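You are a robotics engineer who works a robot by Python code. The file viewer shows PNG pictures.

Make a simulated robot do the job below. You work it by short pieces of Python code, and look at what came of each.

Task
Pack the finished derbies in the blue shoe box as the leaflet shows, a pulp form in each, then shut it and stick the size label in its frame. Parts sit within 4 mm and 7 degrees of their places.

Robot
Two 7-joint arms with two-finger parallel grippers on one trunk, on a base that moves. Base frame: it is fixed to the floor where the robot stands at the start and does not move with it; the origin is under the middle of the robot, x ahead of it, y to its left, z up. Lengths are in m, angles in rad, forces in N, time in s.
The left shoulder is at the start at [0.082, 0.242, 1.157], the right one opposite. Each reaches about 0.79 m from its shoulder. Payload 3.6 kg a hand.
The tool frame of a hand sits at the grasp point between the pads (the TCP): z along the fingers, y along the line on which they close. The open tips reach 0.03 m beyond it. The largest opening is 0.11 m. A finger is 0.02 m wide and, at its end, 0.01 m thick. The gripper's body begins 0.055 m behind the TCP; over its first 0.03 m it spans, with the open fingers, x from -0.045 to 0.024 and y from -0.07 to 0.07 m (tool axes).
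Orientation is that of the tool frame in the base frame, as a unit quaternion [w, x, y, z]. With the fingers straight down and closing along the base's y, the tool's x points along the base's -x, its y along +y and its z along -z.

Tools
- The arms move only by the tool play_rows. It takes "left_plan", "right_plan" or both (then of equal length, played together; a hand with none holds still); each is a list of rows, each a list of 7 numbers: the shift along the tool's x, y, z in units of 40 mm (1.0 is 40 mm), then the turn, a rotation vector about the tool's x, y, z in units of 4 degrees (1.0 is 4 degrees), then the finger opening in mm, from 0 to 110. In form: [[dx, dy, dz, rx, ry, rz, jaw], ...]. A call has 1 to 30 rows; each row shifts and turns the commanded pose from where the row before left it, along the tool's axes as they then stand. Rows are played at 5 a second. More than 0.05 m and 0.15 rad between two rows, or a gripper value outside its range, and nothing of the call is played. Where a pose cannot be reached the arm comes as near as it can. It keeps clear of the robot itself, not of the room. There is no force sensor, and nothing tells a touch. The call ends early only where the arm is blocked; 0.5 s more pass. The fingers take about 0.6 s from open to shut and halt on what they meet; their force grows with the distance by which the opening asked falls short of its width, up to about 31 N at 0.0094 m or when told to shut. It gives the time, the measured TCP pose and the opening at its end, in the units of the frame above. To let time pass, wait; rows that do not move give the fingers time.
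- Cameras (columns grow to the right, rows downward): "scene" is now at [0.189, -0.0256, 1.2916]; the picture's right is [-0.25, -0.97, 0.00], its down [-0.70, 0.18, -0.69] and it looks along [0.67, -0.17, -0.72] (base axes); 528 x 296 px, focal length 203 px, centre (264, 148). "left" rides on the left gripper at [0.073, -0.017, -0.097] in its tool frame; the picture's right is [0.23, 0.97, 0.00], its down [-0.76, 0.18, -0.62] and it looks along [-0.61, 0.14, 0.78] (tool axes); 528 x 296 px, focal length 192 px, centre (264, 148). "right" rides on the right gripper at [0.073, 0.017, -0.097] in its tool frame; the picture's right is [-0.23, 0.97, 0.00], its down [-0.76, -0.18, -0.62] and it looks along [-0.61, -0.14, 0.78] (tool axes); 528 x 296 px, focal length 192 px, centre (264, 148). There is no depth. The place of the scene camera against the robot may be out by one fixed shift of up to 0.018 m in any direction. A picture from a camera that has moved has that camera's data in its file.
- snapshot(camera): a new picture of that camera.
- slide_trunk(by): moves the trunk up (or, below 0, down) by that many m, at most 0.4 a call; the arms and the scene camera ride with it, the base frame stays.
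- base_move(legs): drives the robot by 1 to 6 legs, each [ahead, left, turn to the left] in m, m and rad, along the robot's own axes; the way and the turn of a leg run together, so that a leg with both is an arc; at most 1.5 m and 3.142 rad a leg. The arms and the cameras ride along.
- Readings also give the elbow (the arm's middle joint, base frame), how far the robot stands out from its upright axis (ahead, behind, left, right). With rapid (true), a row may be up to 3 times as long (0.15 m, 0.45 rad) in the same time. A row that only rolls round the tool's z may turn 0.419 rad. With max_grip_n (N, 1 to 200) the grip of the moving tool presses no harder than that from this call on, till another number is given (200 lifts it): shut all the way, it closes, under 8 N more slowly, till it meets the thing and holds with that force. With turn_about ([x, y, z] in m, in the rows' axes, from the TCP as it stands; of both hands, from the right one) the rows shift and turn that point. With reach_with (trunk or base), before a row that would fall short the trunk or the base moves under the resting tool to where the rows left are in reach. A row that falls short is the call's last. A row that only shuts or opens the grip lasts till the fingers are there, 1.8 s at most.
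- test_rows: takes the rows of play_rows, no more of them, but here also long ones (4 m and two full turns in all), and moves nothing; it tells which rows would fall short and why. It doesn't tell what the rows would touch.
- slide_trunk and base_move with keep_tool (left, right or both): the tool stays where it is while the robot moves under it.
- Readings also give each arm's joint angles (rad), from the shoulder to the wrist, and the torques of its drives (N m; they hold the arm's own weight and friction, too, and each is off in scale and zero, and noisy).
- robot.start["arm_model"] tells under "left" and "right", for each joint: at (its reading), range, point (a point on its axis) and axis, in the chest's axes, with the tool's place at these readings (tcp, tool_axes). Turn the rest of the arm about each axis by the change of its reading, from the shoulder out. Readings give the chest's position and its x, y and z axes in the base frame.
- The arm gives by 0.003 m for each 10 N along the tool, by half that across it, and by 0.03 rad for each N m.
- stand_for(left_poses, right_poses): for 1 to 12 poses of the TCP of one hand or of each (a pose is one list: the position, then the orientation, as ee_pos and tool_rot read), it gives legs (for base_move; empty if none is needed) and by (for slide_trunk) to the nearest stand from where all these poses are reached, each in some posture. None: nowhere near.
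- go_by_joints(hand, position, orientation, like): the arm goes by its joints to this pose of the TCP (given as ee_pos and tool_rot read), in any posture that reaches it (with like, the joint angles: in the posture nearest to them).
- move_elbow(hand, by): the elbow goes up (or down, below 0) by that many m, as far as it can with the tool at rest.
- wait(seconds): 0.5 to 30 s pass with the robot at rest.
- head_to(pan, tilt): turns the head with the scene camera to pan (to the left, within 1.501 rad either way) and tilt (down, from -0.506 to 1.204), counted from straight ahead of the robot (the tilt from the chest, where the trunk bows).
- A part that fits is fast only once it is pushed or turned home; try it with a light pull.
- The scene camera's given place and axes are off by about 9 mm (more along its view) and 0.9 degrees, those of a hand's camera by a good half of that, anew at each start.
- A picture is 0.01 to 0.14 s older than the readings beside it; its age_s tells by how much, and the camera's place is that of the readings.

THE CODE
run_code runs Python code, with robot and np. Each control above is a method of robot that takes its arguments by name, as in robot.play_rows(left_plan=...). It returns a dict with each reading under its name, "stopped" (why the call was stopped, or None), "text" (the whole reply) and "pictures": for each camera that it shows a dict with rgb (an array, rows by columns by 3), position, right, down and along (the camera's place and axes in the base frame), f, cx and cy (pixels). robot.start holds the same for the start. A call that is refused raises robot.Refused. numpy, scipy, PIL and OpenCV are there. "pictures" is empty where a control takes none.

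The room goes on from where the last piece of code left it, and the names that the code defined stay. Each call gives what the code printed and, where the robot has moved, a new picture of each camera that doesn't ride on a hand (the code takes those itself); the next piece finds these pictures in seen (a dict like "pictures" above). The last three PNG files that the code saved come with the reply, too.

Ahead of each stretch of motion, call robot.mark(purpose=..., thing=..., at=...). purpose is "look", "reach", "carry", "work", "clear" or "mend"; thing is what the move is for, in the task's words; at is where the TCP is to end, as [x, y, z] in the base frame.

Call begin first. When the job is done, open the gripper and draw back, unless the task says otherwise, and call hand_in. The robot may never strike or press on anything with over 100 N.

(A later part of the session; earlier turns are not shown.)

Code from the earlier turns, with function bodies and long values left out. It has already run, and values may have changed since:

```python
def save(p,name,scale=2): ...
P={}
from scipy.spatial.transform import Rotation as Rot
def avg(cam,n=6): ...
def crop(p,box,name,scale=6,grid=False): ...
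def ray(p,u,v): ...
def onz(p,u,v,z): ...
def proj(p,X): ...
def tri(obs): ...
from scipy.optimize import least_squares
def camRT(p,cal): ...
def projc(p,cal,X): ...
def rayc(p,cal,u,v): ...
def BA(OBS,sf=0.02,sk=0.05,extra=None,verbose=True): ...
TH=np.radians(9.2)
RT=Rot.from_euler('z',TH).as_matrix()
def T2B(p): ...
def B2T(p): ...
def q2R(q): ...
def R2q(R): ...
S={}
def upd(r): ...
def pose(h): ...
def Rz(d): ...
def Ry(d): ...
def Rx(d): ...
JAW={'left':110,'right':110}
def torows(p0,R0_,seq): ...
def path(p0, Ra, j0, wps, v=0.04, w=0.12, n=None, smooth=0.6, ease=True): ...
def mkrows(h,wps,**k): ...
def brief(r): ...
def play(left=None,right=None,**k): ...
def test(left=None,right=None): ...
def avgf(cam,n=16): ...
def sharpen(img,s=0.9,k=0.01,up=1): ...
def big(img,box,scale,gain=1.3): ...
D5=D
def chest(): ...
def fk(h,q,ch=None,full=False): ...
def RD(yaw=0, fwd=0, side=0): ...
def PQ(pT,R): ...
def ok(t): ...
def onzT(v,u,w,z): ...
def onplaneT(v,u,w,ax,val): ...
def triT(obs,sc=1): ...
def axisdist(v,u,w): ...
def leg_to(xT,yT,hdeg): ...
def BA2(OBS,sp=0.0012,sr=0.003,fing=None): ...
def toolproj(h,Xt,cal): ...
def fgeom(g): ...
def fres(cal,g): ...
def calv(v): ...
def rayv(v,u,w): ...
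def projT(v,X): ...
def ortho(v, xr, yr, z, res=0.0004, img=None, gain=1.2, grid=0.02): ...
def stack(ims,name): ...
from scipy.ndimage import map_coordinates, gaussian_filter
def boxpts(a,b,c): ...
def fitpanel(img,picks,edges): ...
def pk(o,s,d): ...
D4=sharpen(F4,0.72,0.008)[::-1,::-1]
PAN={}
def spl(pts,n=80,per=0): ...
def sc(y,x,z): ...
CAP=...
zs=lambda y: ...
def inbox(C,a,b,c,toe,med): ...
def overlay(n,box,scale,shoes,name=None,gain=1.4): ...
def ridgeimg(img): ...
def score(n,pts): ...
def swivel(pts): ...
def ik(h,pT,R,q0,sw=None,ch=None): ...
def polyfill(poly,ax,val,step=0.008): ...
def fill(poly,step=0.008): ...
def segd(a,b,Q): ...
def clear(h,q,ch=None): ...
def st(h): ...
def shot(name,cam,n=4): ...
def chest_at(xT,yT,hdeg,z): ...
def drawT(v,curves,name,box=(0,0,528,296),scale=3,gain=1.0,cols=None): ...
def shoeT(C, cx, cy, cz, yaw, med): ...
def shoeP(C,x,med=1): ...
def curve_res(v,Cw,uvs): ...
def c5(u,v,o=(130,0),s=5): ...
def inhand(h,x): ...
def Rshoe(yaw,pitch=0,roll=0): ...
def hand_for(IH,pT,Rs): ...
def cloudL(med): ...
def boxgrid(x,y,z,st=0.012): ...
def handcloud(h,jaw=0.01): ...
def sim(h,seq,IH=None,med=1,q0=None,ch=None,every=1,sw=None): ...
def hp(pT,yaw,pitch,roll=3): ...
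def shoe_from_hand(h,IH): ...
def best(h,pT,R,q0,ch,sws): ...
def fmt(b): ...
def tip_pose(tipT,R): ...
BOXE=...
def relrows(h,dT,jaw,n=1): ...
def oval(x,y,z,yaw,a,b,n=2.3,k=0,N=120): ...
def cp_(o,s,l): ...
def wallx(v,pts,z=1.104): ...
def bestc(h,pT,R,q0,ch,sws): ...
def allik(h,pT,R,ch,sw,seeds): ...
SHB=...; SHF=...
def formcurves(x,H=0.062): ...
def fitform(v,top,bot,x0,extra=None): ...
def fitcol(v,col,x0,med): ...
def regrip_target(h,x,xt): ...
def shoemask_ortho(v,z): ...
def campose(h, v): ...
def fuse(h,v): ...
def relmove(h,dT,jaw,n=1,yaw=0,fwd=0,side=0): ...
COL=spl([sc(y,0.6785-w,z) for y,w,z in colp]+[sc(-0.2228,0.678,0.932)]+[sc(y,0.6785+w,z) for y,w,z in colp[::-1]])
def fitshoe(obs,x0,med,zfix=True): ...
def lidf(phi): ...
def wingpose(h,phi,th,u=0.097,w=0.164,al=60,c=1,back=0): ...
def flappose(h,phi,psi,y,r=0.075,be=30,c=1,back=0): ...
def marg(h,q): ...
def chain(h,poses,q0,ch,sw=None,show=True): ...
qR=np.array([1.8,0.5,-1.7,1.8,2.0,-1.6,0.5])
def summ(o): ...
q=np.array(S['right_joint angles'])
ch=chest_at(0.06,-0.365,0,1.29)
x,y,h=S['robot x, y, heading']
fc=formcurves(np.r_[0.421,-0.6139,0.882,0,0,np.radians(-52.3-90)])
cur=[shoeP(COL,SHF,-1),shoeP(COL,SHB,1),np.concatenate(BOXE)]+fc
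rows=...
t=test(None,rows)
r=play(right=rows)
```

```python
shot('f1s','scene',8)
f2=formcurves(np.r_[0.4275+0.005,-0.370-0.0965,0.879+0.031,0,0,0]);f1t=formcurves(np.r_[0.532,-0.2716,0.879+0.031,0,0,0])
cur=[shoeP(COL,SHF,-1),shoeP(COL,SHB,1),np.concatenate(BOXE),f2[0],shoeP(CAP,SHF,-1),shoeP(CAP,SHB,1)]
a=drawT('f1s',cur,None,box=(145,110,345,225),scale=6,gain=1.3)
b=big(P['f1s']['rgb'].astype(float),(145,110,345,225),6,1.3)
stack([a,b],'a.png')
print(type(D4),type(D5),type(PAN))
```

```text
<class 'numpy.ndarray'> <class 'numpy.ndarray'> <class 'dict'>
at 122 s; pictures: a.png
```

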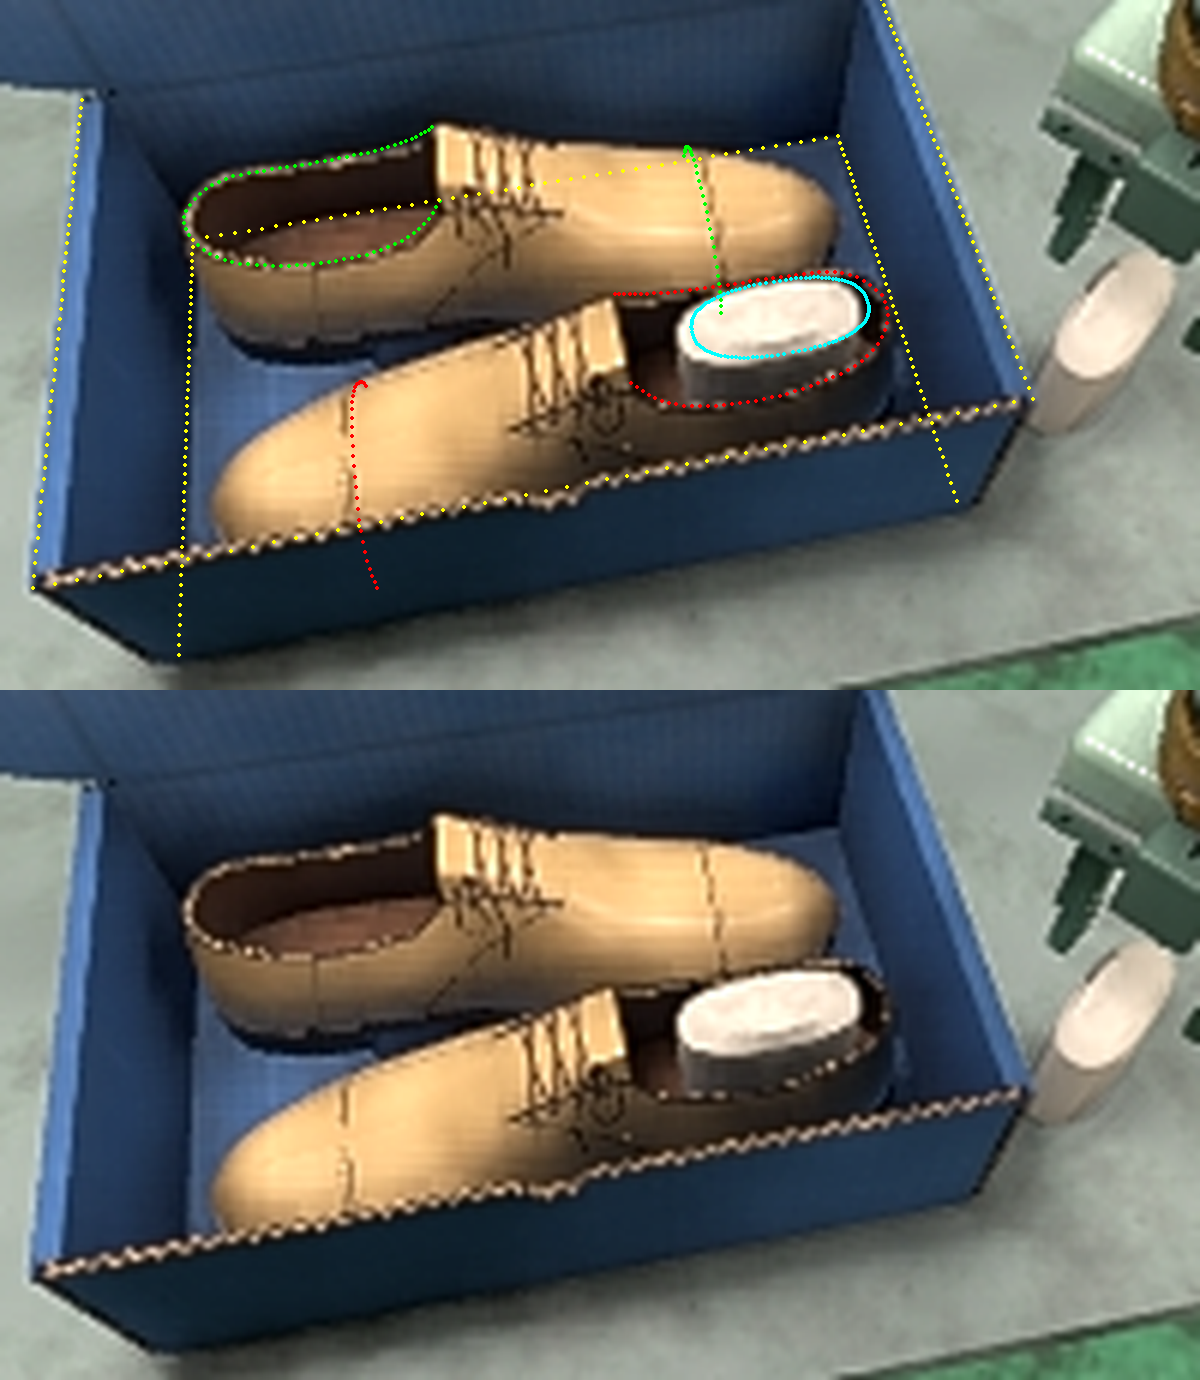

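```python
top=cp_((170,20),5,[(335,330),(350,400),(372,500),(410,585),(450,622),(490,628),(535,613),(562,570),(568,500),(560,430),(425,227),(380,238)])
bot=cp_((170,20),5,[(430,140),(400,153),(470,148),(500,182),(520,225)])
XF1=fitform('f1a',top,bot,np.r_[0.421,-0.6139,0.882,0,0,np.radians(-52.3-90)])
pc,Rc=campose('right','f1a')[:2]
print(B2T(pc),B2T(pose('right')[0]))
a,b=formcurves(XF1);print('top centre',a.mean(0),'in tool',Rc.T@(T2B(a.mean(0))-pc))
```

```text
form [ 0.4217 -0.6146  0.8851] [  -1.1093   -1.7624 -141.3856] [ -0.3  -1.7   0.2   1.5   1.5   0.5  -0.2  -0.5  -0.1   0.6   0.5  -0.    0.3   0.4   0.3   0.2   0.    1.6  -0.1  -0.2 -16.5]
[ 0.4213 -0.6134  0.9637] [ 0.4206 -0.616   0.9643]
top centre [ 0.4221 -0.614   0.9161] in tool [ 0.0009 -0.0001  0.0476]
at 122 s; pictures: none, as the robot has not moved
```

```python
fuse('right','f1a')
r=play(right=relmove('right',[0.0005,-0.0003,-0.031],48,3)+[[0,0,0,0,0,0,0]],max_grip_n=14)
shot('f1b','right');shot('f1bs','scene')
stack([big(P['f1b']['rgb'].astype(float),(170,20,380,180),4,1.1),big(P['f1bs']['rgb'].astype(float),(290,120,390,200),8,1.1)],'a.png')
```

```text
t 125.3 stopped None
left T [0.2906 0.0931 1.224 ] open 0.0302 q [1.019, 2.295, -0.637, 2.292, 2.628, -1.71, -1.902] elbT [-0.0285  0.1245  1.3905]
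right T [ 0.421  -0.6145  0.9352] open 0.0299 q [1.728, 0.974, -2.122, 2.155, 1.693, -1.347, -0.623] elbT [ 0.3088 -0.8469  1.2532]
["right joints allow a turn about the tool's z of: [3.665, -2.269]"]
at 125 s; pictures: scene, a.png
```

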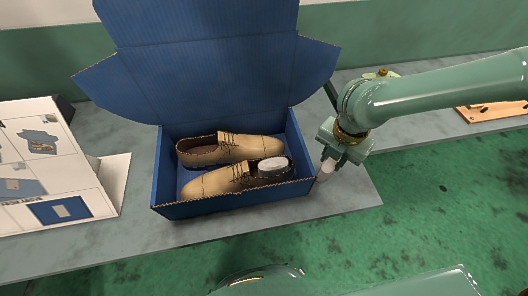

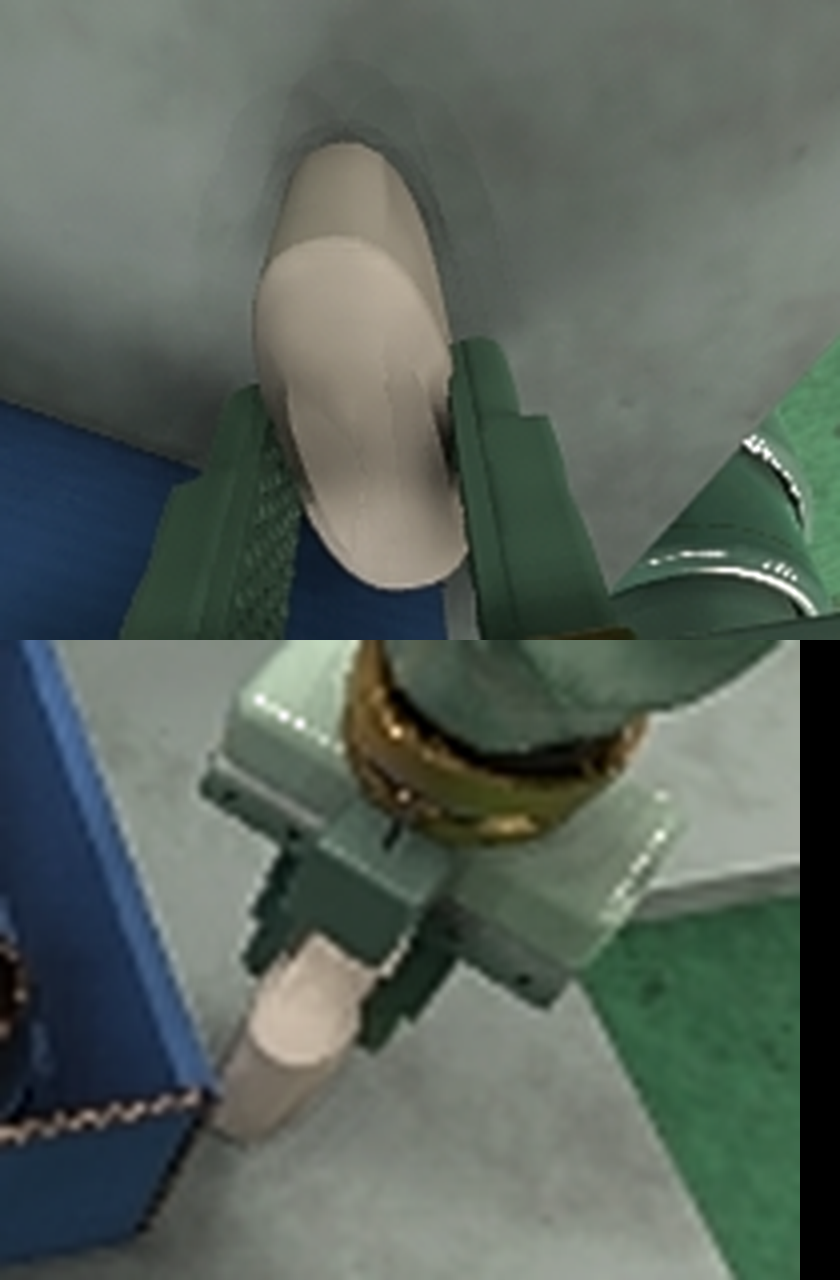

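```python
p,R=pose('right');pT=B2T(p)
robot.mark(purpose='carry',thing='pulp form',at=list(map(float,T2B([0.523,-0.2716,0.964]))))
JAW['right']=0
wps=[(T2B([pT[0],pT[1],1.02]),R,0),(T2B([0.425,-0.60,1.072]),RD(124),0),(T2B([0.49,-0.36,1.072]),RD(97,5),0),(T2B([0.515,-0.278,1.06]),RD(90,6),0),(T2B([0.519,-0.2716,1.02]),RD(90,6),0)]
sim('right',path(p,R,0,wps,v=0.035),every=3)
rows=mkrows('right',wps,v=0.035)
t=test(None,rows)
if ok(t):
    r=play(right=rows)
    shot('f1c','right');shot('f1cs','scene')
    cur=[shoeP(COL,SHB,1),np.concatenate(BOXE)]+f1t
    drawT('f1c',cur,'a.png',box=(150,0,400,200),scale=5,gain=1.2)
    drawT('f1cs',cur,'b.png',box=(140,60,300,200),scale=6,gain=1.2)
```

```text
0 [ 0.421 -0.615  0.953] e0.0 q[ 1.77  0.99 -2.12  2.18  1.74 -1.38 -0.62] sw-72 arm lid[0.376 0.161 0.161] leaf[0.708 0.565] hand 0.100 box 0.046 wall 0.374
 3 [ 0.423 -0.606  1.051] e0.0 q[ 2.04  1.01 -2.07  2.25  2.08 -1.57 -0.54] sw-75 arm lid[0.405 0.176 0.159] leaf[0.708 0.571] hand 0.097 box 0.074 wall 0.374
 6 [ 0.445 -0.526  1.072] e0.0 q[ 2.07  0.72 -2.02  2.15  2.14 -1.49 -0.24] sw-70 arm lid[0.353 0.143 0.139] leaf[0.708 0.499] hand 0.076 box 0.079 wall 0.354
 9 [ 0.471 -0.431  1.072] e0.0 q[ 2.05  0.39 -1.99  1.94  2.17 -1.41  0.03] sw-64 arm lid[0.279 0.123 0.115] leaf[0.687 0.408] hand 0.054 box 0.118 wall 0.332
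12 [ 0.497 -0.336  1.068] e0.0 q[ 2.01  0.07 -1.98  1.63  2.23 -1.4   0.19] sw-60 arm lid[0.218 0.102 0.09 ] leaf[0.605 0.317] hand 0.032 box 0.103 wall 0.310
15 [ 0.518 -0.273  1.031] e0.0 q[ 1.9  -0.15 -2.    1.32  2.22 -1.39  0.21] sw-60 arm lid[0.183 0.084 0.07 ] leaf[0.53  0.242] hand 0.014 box 0.063 wall 0.292
16 [ 0.519 -0.272  1.02 ] e0.0 q[ 1.88 -0.16 -2.01  1.3   2.2  -1.38  0.21] sw-60 arm lid[0.18  0.083 0.069] leaf[0.524 0.235] hand 0.013 box 0.056 wall 0.291
17 rows: every row is in reach
t 129.1 stopped None
left T [0.2907 0.0934 1.2239] open 0.0302 q [1.019, 2.293, -0.641, 2.293, 2.621, -1.709, -1.902] elbT [-0.0287  0.1254  1.3909]
right T [ 0.52   -0.2709  1.0206] open 0.0299 q [1.871, -0.161, -2.011, 1.297, 2.197, -1.379, 0.208] elbT [ 0.4081 -0.5305  1.3059]
["right joints allow a turn about the tool's z of: [3.142, -3.491]"]
at 129 s; pictures: scene, a.png, b.png
```

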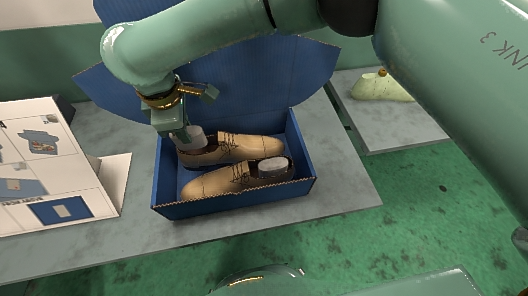

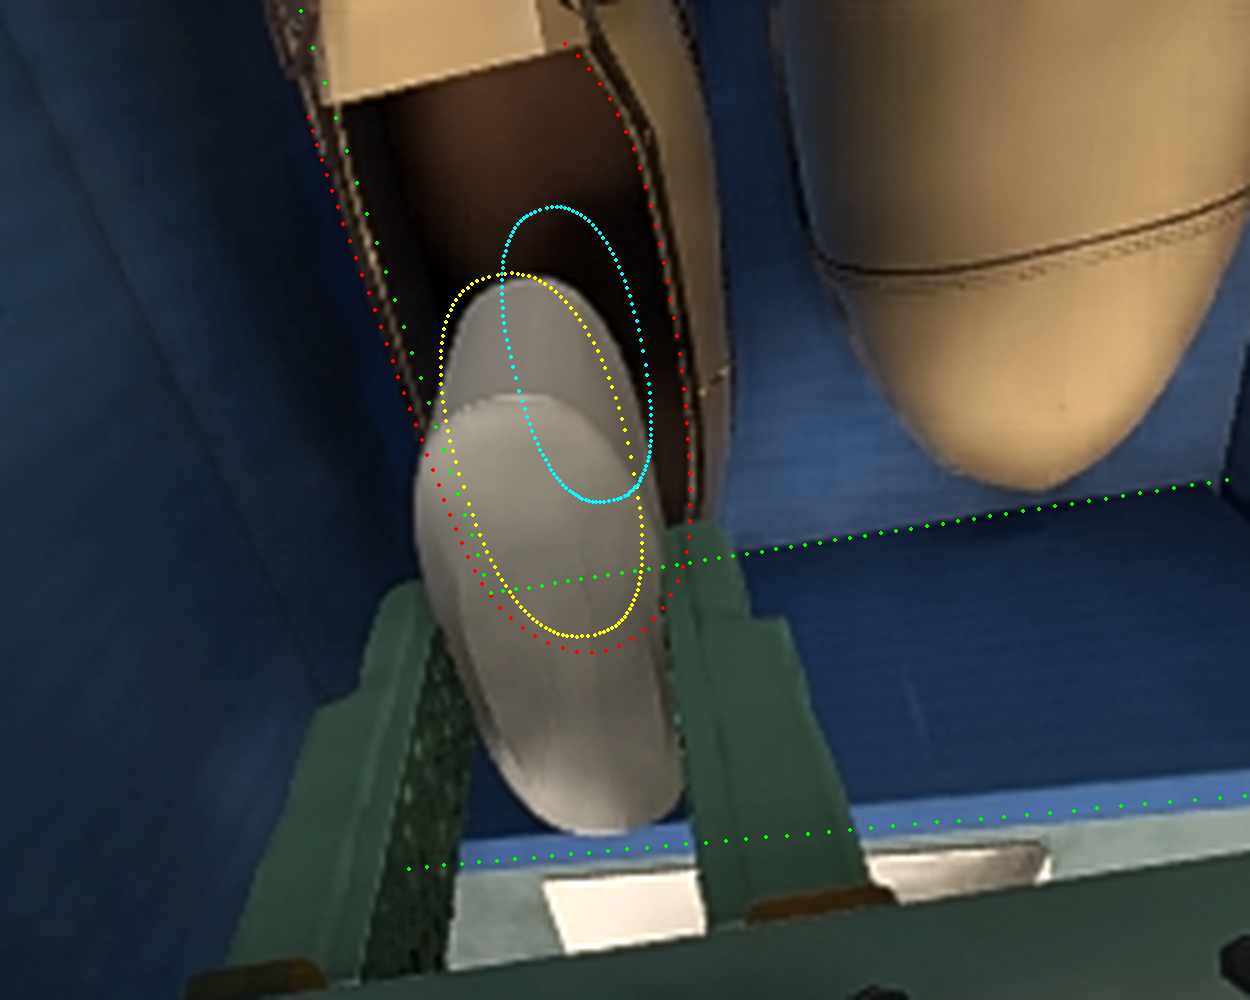

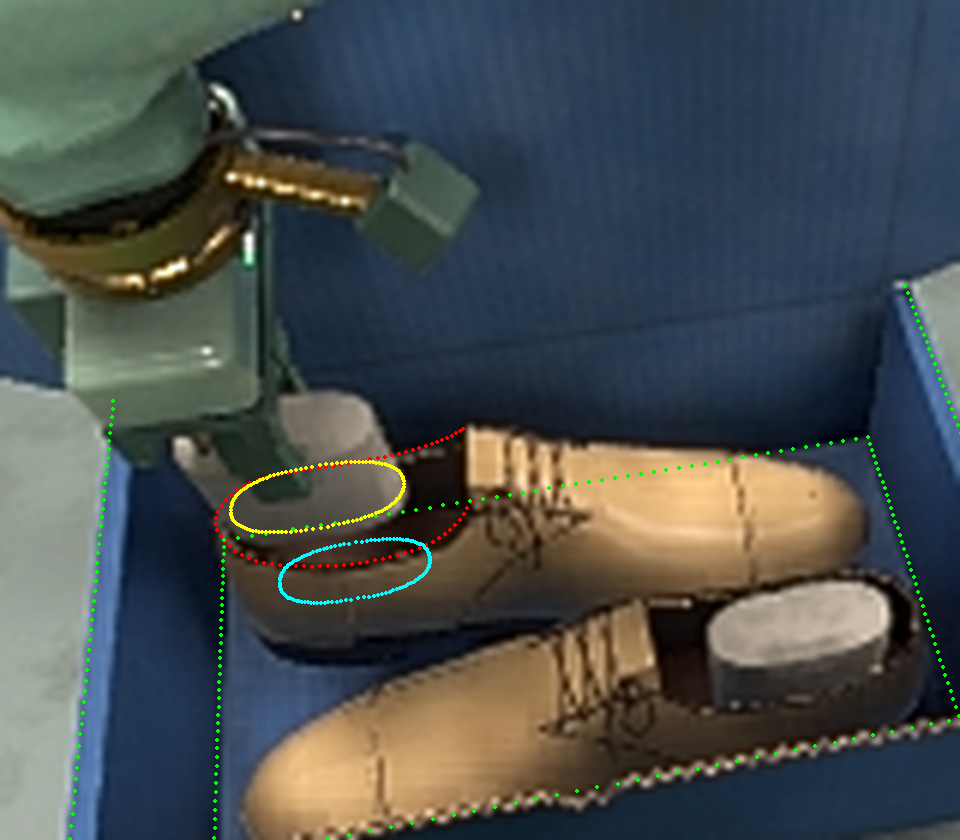

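```python
top=cp_((150,0),5,[(415,510),(422,575),(470,740),(510,800),(560,829),(610,836),(660,823),(680,785),(520,395),(470,403),(570,408)])
bot=cp_((150,0),5,[(530,276),(490,285),(465,312),(570,287),(605,325)])
pc,Rc=campose('right','f1c');pb,Rb=campose('right','f1a')
x0=np.r_[B2T(pc+Rc@np.array([0.0005,0,0.0495])),Rot.from_matrix(Ry(-6)@Rz(0)).as_rotvec()]
XF=fitform('f1c',top,bot,x0)
a,b=formcurves(XF);print('top',a.mean(0),'bottom',b.mean(0),'hand',B2T(pc),B2T(pose('right')[0]))
col=cp_((150,0),5,[(330,140),(350,210),(375,285),(400,355),(420,405),(590,55),(625,110),(650,170),(668,260),(685,350),(695,430),(697,500)])
XS=fitshoe({'f1c':col},SHB,1)
drawT('f1c',[shoeP(COL,XS,1),a,b],'a.png',box=(150,0,400,200),scale=5,gain=1.2)
drawT('f1cs',[shoeP(COL,XS,1),a,b],'b.png',box=(140,60,300,200),scale=6,gain=1.2)
C=shoeP(COL,XS,1);print(C[:,1].max());
for yy in (-0.25,-0.27,-0.29): m=abs(C[:,1]-yy)<0.004;print(yy,C[m,0].min(),C[m,0].max(),(C[m,0].min()+C[m,0].max())/2)
```

```text
form [ 0.5251 -0.2722  0.9729] [-1.0477 -6.9395 -0.8826] [-0.1 -0.5  0.9  0.7 -0.7 -0.3  1.1  0.1 -0.2  0.4 -0.  -0.6  0.1  0.8  0.1  0.7  1.3 -0.1 -0.8 -0.1]
top [ 0.5214 -0.2713  1.0037] bottom [ 0.5289 -0.2725  0.9421] hand [ 0.5207 -0.27    1.0195] [ 0.52   -0.2709  1.0206]
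shoe [ 0.5251 -0.368   0.8525] 179.69631000814115 [-0.5 -0.2  0.  -0.2 -0.7  0.2 -0.3 -0.1 -0.9 -0.4  0.   0.1 -0.5 -0.3]
-0.22632504218890365
-0.25 0.5063814375804118 0.5550973440594273 0.5307393908199196
-0.27 0.5038555017305484 0.5574159725033758 0.5306357371169621
-0.29 0.5030261196411387 0.5580305171937815 0.5305283184174601
at 129 s; pictures: a.png, b.png
```

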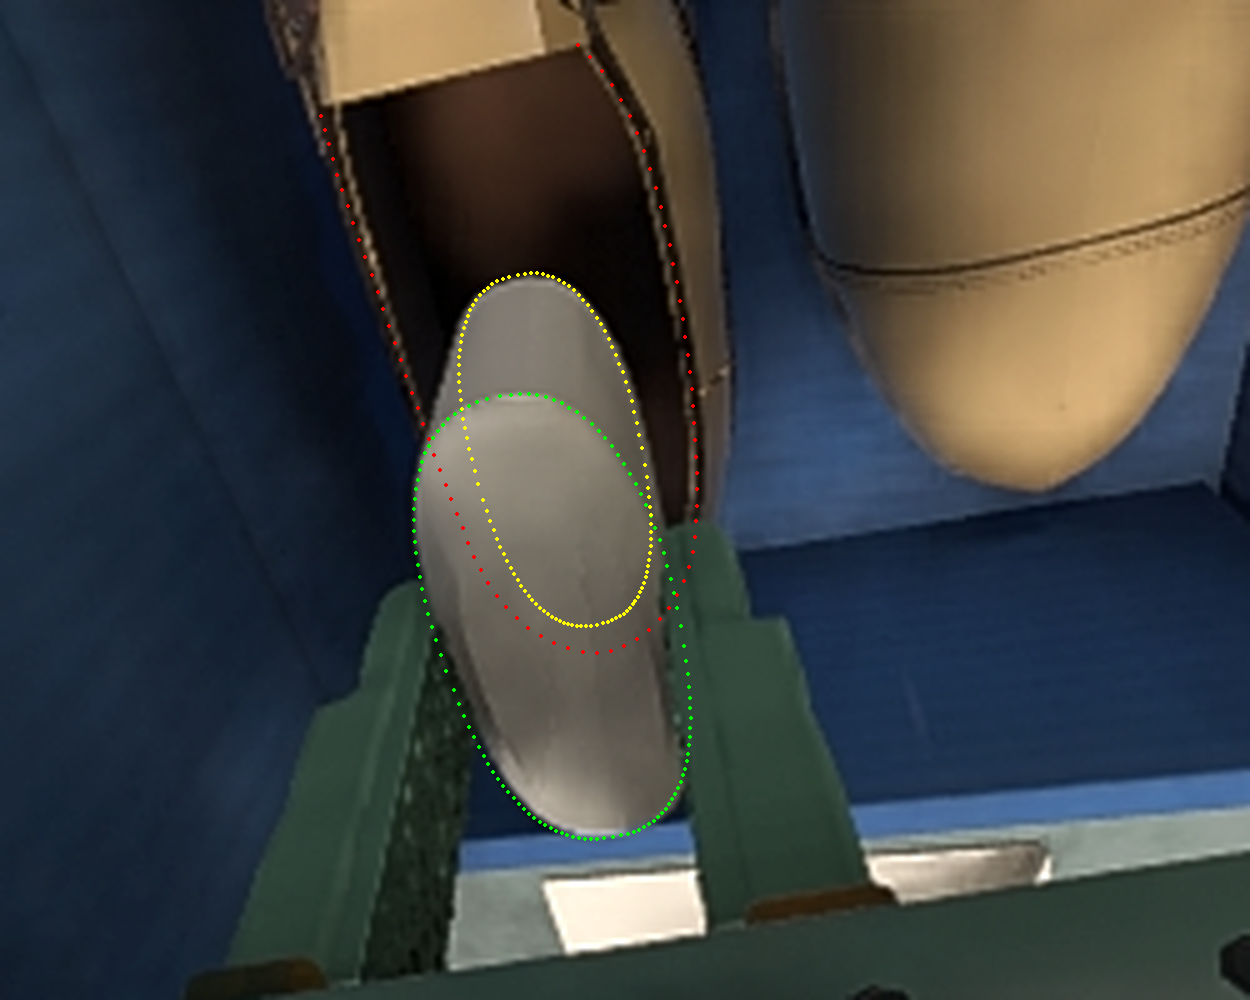

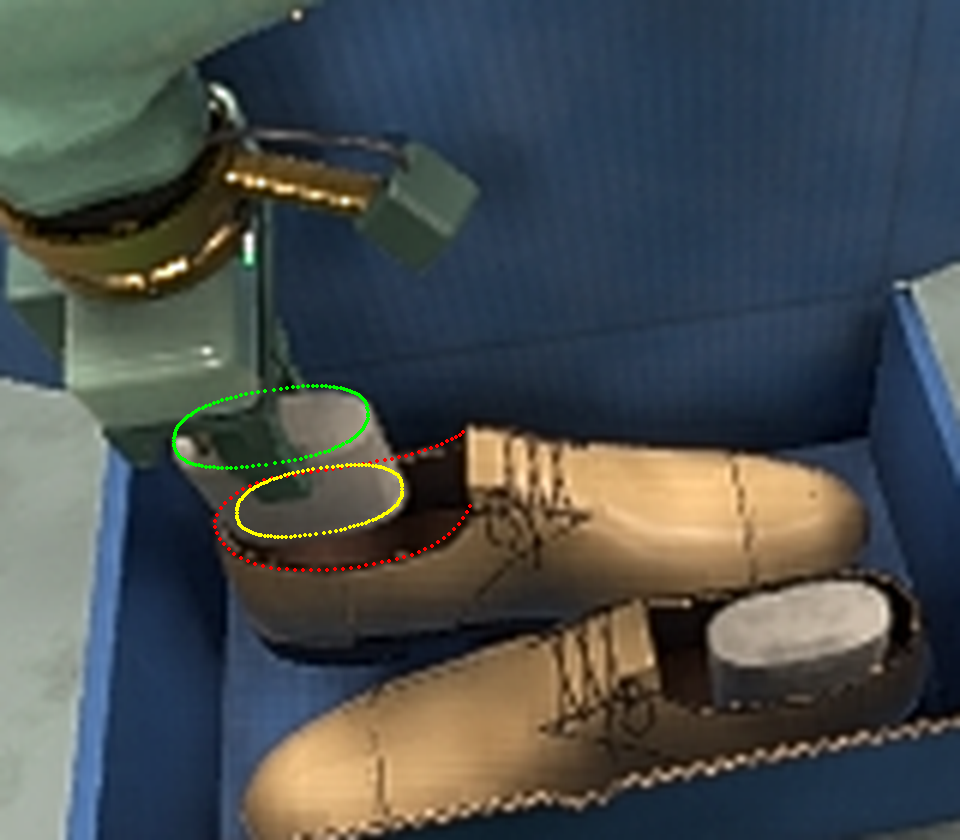

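```python
fuse('right','f1c');p,R=pose('right')
r=play(right=mkrows('right',[(p+T2B([0.0017,0.0015,-0.02]),R,0),(p+T2B([0.0017,0.0015,-0.0545]),R,0)],v=0.018))
shot('f1d','right');shot('f1ds','scene')
f1t=formcurves(np.r_[0.5306,-0.2715,0.879+0.033,0,0,0])
drawT('f1d',[shoeP(COL,XS,1)]+f1t,'a.png',box=(150,0,400,200),scale=5,gain=1.4)
drawT('f1ds',[shoeP(COL,XS,1)]+f1t,'b.png',box=(140,60,300,200),scale=6,gain=1.3)
print(B2T(campose('right','f1d')[0]))
```

```text
t 130.4 stopped None
left T [0.2908 0.0932 1.2238] open 0.0302 q [1.019, 2.292, -0.644, 2.295, 2.62, -1.707, -1.902] elbT [-0.0296  0.1255  1.3944]
right T [ 0.5215 -0.2711  0.9657] open 0.0299 q [1.763, -0.194, -2.075, 1.237, 2.105, -1.292, 0.182] elbT [ 0.4141 -0.5211  1.272 ]
["right joints allow a turn about the tool's z of: [3.142, -3.316]"]
[ 0.5226 -0.2698  0.967 ]
at 130 s; pictures: scene, a.png, b.png
```

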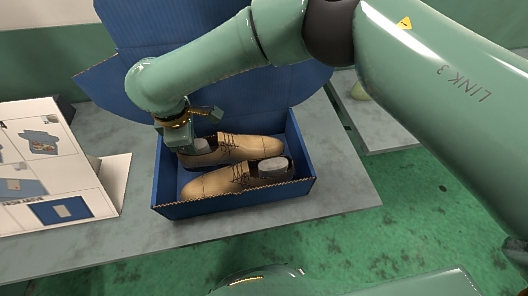

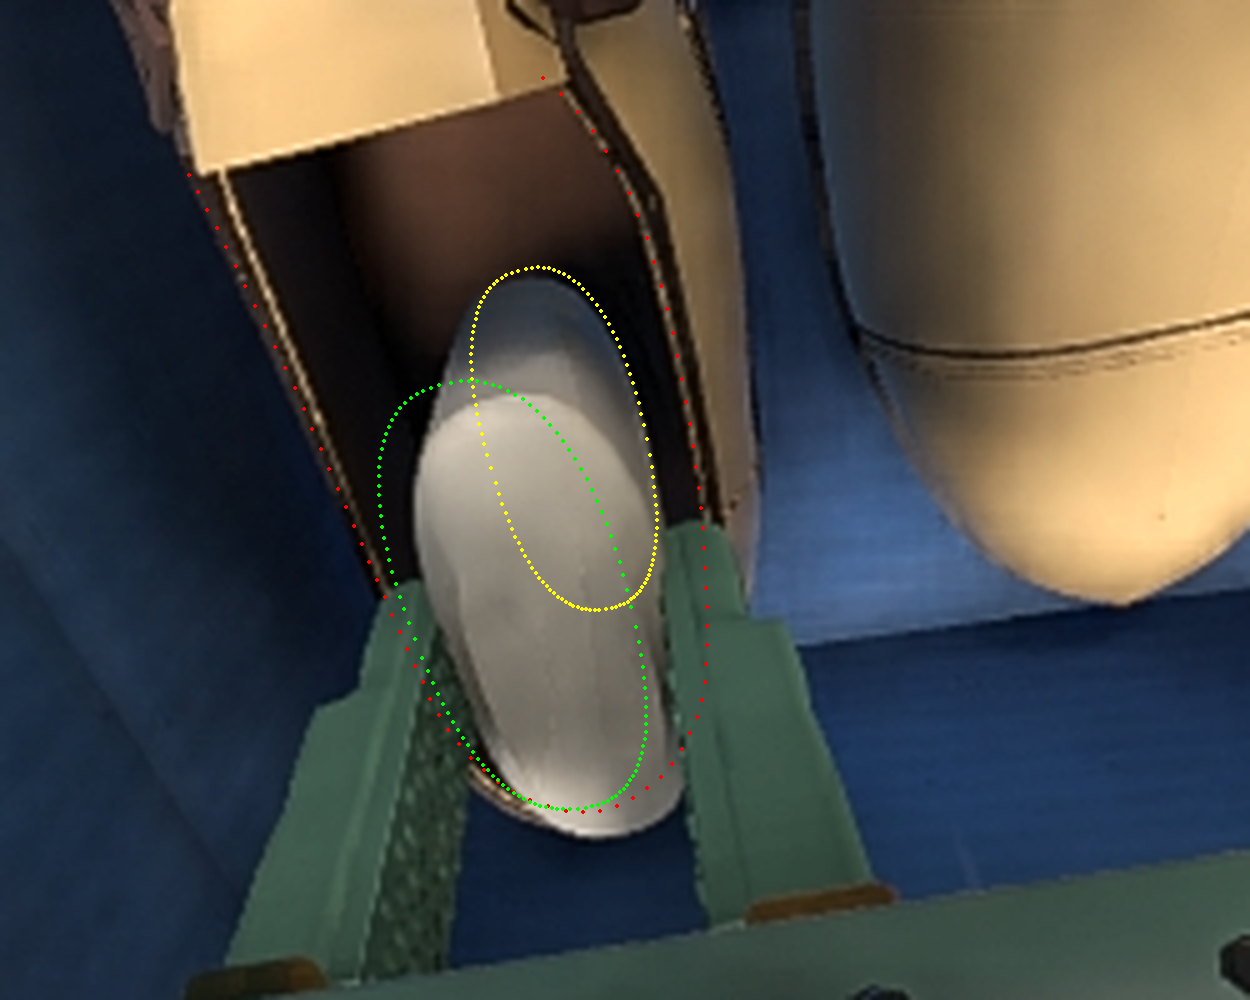

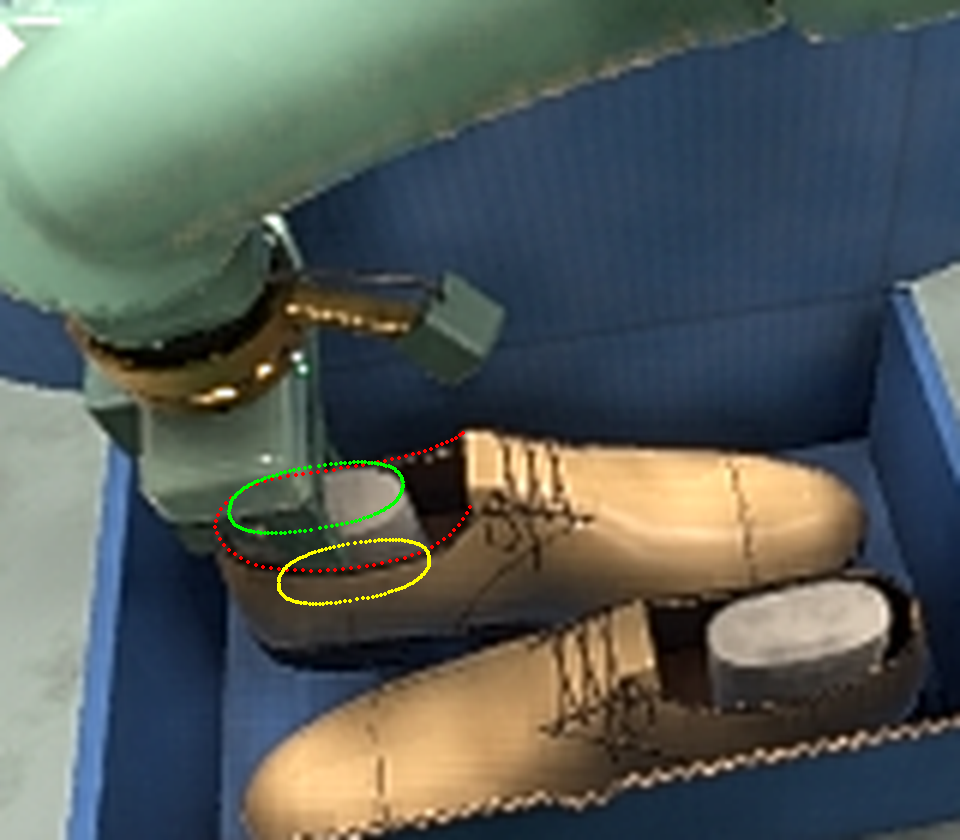

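```python
shot('f1ds','scene',8)
box=(165,118,305,200)
A=P['f1s']['rgb'].astype(float);B=P['f1ds']['rgb'].astype(float);Cc=P['f1cs']['rgb'].astype(float)
def shiftof(A,B,box):
    x0,y0,x1,y1=box;a=A.mean(2).astype(np.float32);b=B.mean(2).astype(np.float32)
    yy,xx=np.mgrid[y0:y1,x0:x1].astype(float)
    from scipy.ndimage import map_coordinates as mc
    a=gaussian_filter(a,0.6);b=gaussian_filter(b,0.6);ta=a[y0:y1,x0:x1]
    def f(d): return (mc(b,[yy+d[1],xx+d[0]],order=3)*d[2]+d[3]-ta).ravel()
    return least_squares(f,[0.01,0.01,1,0],diff_step=None,x_scale=[1,1,.1,10]).x[:2].round(2)
for nm,bx in [('tongue',(216,128,240,150)),('toeB',(255,132,288,152)),('heelB',(178,156,205,172)),('toeF',(180,175,215,195)),('rimL',(148,180,165,215)),('formF',(255,155,292,175))]:
    print(nm,shiftof(A,Cc,bx),shiftof(A,B,bx))
stack([big(A,box,8,1.3),big(B,box,8,1.4)],'a.png')
```

```text
tongue [0.08 0.07] [-0.05  0.48]
toeB [-0.    0.03] [0.01 0.01]
heelB [0.01 0.02] [-0.02  0.65]
toeF [-0.01  0.19] [-0.07  0.82]
rimL [0.14 0.  ] [0.42 0.01]
formF [0.22 0.35] [0.13 0.35]
at 130 s; pictures: a.png
```

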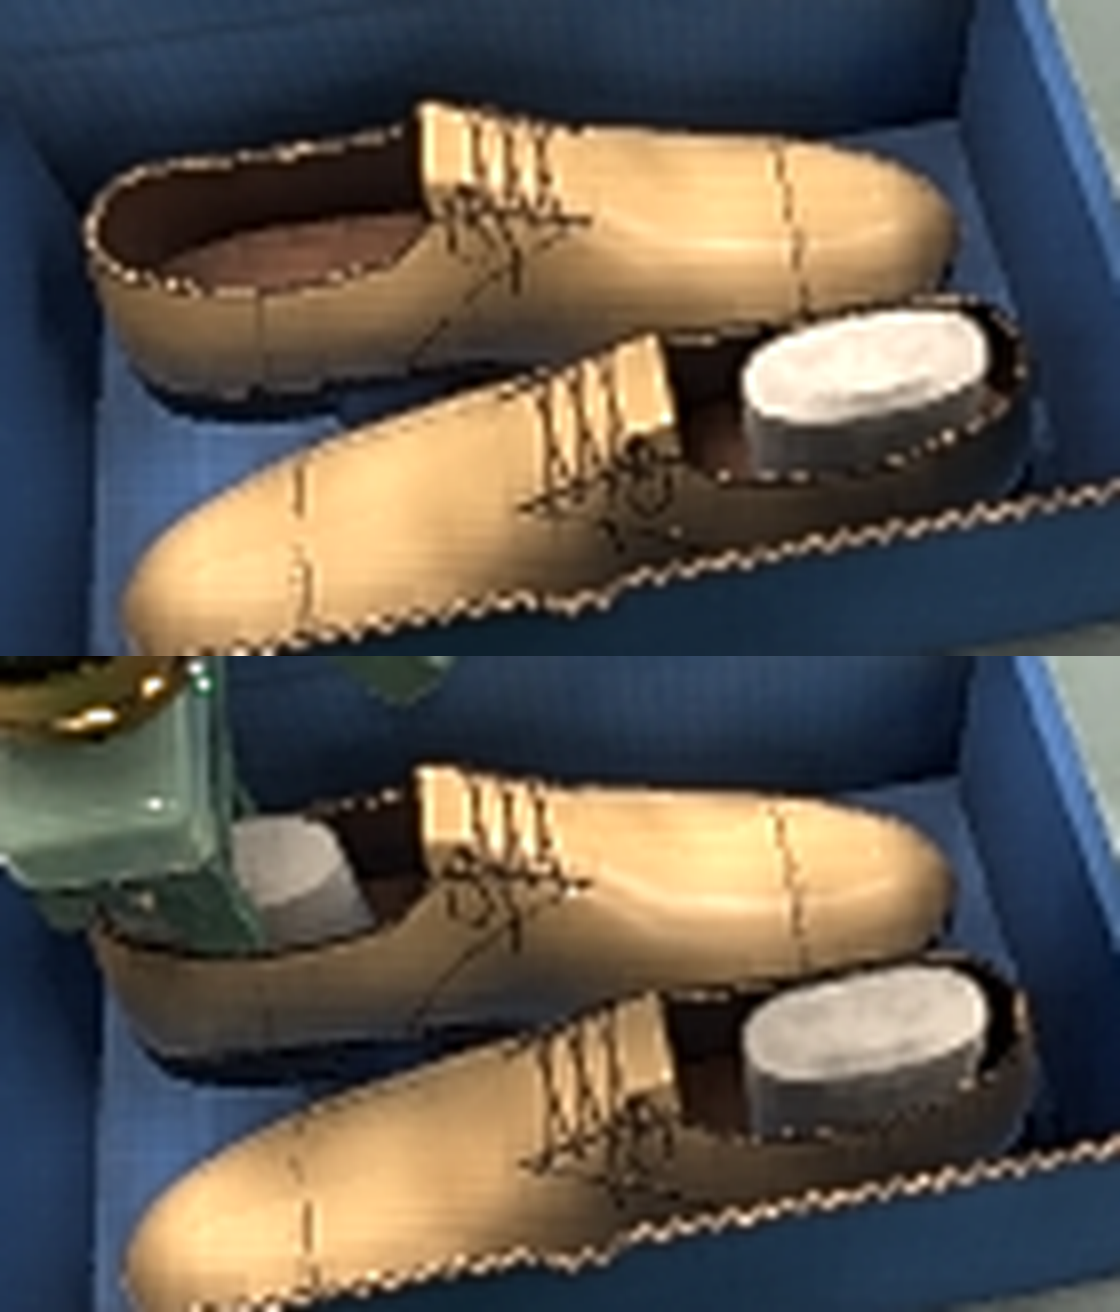

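```python
col=cp_((150,0),5,[(218,190),(255,290),(300,385),(345,490),(380,570),(570,90),(610,160),(645,215),(668,300),(690,400),(713,505),(480,785),(505,805),(530,818)])
XS2=fitshoe({'f1d':col},XS,1)
XS3=fitshoe({'f1d':col,'f1c':cp_((150,0),5,[(330,140),(350,210),(375,285),(400,355),(420,405),(590,55),(625,110),(650,170),(668,260),(685,350),(695,430),(697,500)])},XS,1)
pc,Rc=campose('right','f1c');pd,Rd=campose('right','f1d')
a,b=formcurves(XF);mv=lambda C:B2T(((T2B(C)-pc)@Rc)@Rd.T+pd)
print('form bottom',mv(b).mean(0),'top',mv(a).mean(0),'rot diff',np.degrees(Rot.from_matrix(RT.T@Rd@Rc.T@RT).as_rotvec()))
print('ori readings',np.degrees(Rot.from_matrix(RT.T@Rd@RD(90,6).T@RT).as_rotvec()),np.degrees(Rot.from_matrix(RT.T@Rc@RD(90,6).T@RT).as_rotvec()),np.degrees(Rot.from_matrix(RT.T@pose('right')[1]@RD(90,6).T@RT).as_rotvec()))
drawT('f1d',[shoeP(COL,XS2,1),mv(a),mv(b),np.concatenate(BOXE),shoeP(CAP,SHF+[0,0.002,0,0,0,0],-1)],'a.png',box=(130,0,440,200),scale=4,gain=1.8)
```

```text
shoe [ 0.5222 -0.3662  0.8536] 178.20099014926845 [-1.4  0.3 -0.2 -0.7 -1.3  1.8 -1.5 -0.5 -1.1 -0.5  1.6  1.2  1.4  1.5  1.  -1.3]
shoe [ 0.5227 -0.3665  0.8533] 178.2785907810933 [-1.9 -0.2 -0.6 -1.1 -1.6  2.  -1.   0.2 -0.5  0.1  2.1  1.3  1.5  1.7  1.2  0.9  0.7  0.2 -0.6  0.6 -1.  -1.1 -1.7 -0.8 -0.1  0.1  0.7 -1.2]
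Traceback (most recent call last):
  File "code96", line 6, in <module>
    print('form bottom',mv(b).mean(0),'top',mv(a).mean(0),'rot diff',np.degrees(Rot.from_matrix(RT.T@Rd@Rc.T@RT).as_rotvec()))
                        ~~^^^
  File "code96", line 5, in <lambda>
    a,b=formcurves(XF);mv=lambda C:B2T(((T2B(C)-pc)@Rc)@Rd.T+pd)
                                         ~~~^^^
  File "code7", line 7, in T2B
    def T2B(p): return RT@np.asarray(p,float)
                       ~~^~~~~~~~~~~~~~~~~~~~
ValueError: matmul: Input operand 1 has a mismatch in its core dimension 0, with gufunc signature (n?,k),(k,m?)->(n?,m?) (size 120 is different from 3)
at 130 s; pictures: none, as the robot has not moved
```

```python
mv=lambda C:(((C@RT.T-pc)@Rc)@Rd.T+pd)@RT
print('form bottom',mv(b).mean(0),'top',mv(a).mean(0),'rot diff',np.degrees(Rot.from_matrix(RT.T@Rd@Rc.T@RT).as_rotvec()))
print('ori readings',np.degrees(Rot.from_matrix(RT.T@Rd@RD(90,6).T@RT).as_rotvec()),np.degrees(Rot.from_matrix(RT.T@Rc@RD(90,6).T@RT).as_rotvec()),np.degrees(Rot.from_matrix(RT.T@pose('right')[1]@RD(90,6).T@RT).as_rotvec()))
drawT('f1d',[shoeP(COL,XS2,1),mv(a),mv(b),np.concatenate(BOXE),shoeP(CAP,SHF+[0,0.002,0,0,0,0],-1)],'a.png',box=(130,0,440,200),scale=4,gain=1.8)
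drawT('f1c',[shoeP(COL,XS,1),a,b,np.concatenate(BOXE),shoeP(CAP,SHF+[0,0.002,0,0,0,0],-1)],'b.png',box=(130,0,440,200),scale=4,gain=1.8)
C=shoeP(COL,XS2,1);print(C[:,1].max());
for yy in (-0.25,-0.27,-0.29): m=abs(C[:,1]-yy)<0.004;print(yy,C[m,0].min(),C[m,0].max(),(C[m,0].min()+C[m,0].max())/2)
```

```text
form bottom [ 0.5309 -0.2724  0.8897] top [ 0.5234 -0.2711  0.9513] rot diff [-0.1005 -0.0284 -0.1049]
ori readings [-0.0607 -0.2533 -0.2372] [ 0.0399 -0.2247 -0.1326] [-0.1613 -0.1708 -0.1869]
-0.22470983971012334
-0.25 0.5058765626167975 0.5556186130874001 0.5307475878520989
-0.27 0.5031352448062134 0.55713697322458 0.5301361090153967
-0.29 0.5020414060911467 0.5571877734962506 0.5296145897936986
at 130 s; pictures: a.png, b.png
```

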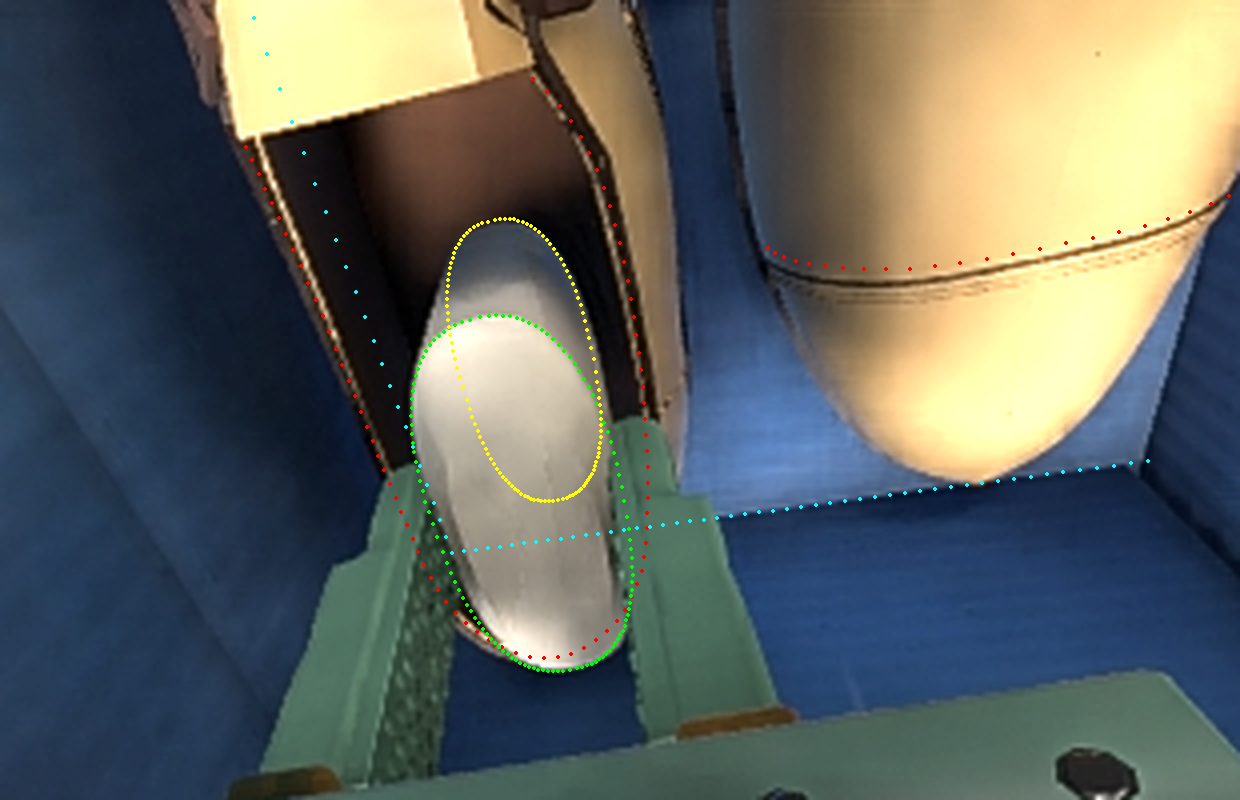

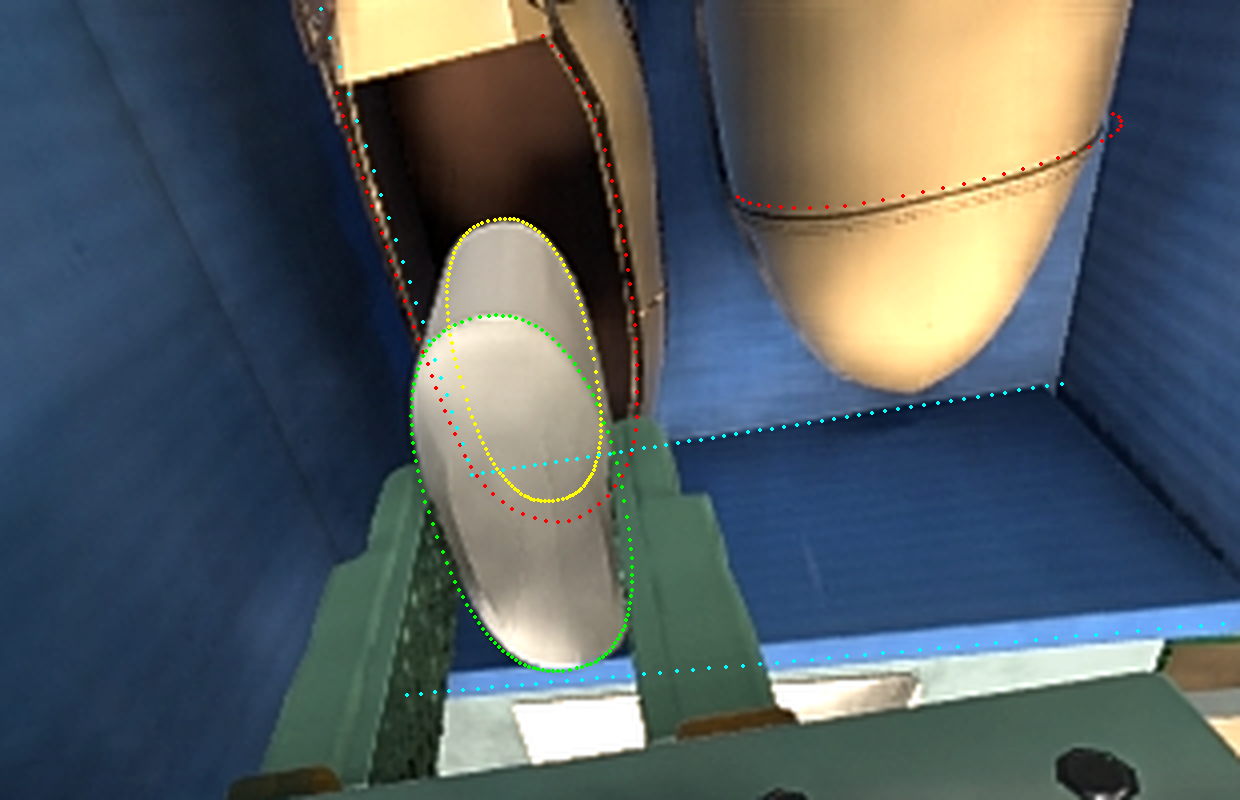

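```python
fuse('right','f1d')
r=play(right=relmove('right',[-0.0003,0.0013,-0.0017],0,2))
p,R=pose('right')
robot.mark(purpose='clear',thing='pulp form',at=list(map(float,p+T2B([-0.012,0,0.05]))))
r=play(right=[[0,0,0,0,0,0,36],[0,0,0,0,0,0,50],[0,0,0,0,0,0,50]])
shot('f1e','right');shot('f1es','scene')
drawT('f1e',[shoeP(COL,XS,1)]+f1t,'a.png',box=(150,0,400,200),scale=5,gain=1.4)
drawT('f1es',[shoeP(COL,XS,1)]+f1t,'b.png',box=(140,60,300,200),scale=6,gain=1.3)
```

```text
t 131.2 stopped None
left T [0.2907 0.0933 1.2239] open 0.0302 q [1.019, 2.292, -0.644, 2.295, 2.62, -1.707, -1.902] elbT [-0.0296  0.1255  1.3944]
right T [ 0.5215 -0.2691  0.9645] open 0.0299 q [1.756, -0.199, -2.077, 1.227, 2.103, -1.292, 0.178] elbT [ 0.4144 -0.5186  1.274 ]
["right joints allow a turn about the tool's z of: [3.142, -3.316]"]
t 132.8 stopped None
left T [0.2907 0.0934 1.2238] open 0.0302 q [1.019, 2.292, -0.644, 2.295, 2.62, -1.707, -1.902] elbT [-0.0296  0.1255  1.3944]
right T [ 0.5201 -0.2688  0.9647] open 0.0502 q [1.756, -0.194, -2.075, 1.234, 2.098, -1.285, 0.18] elbT [ 0.412  -0.5203  1.2705]
["right joints allow a turn about the tool's z of: [3.142, -3.316]"]
at 133 s; pictures: scene, a.png, b.png
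```

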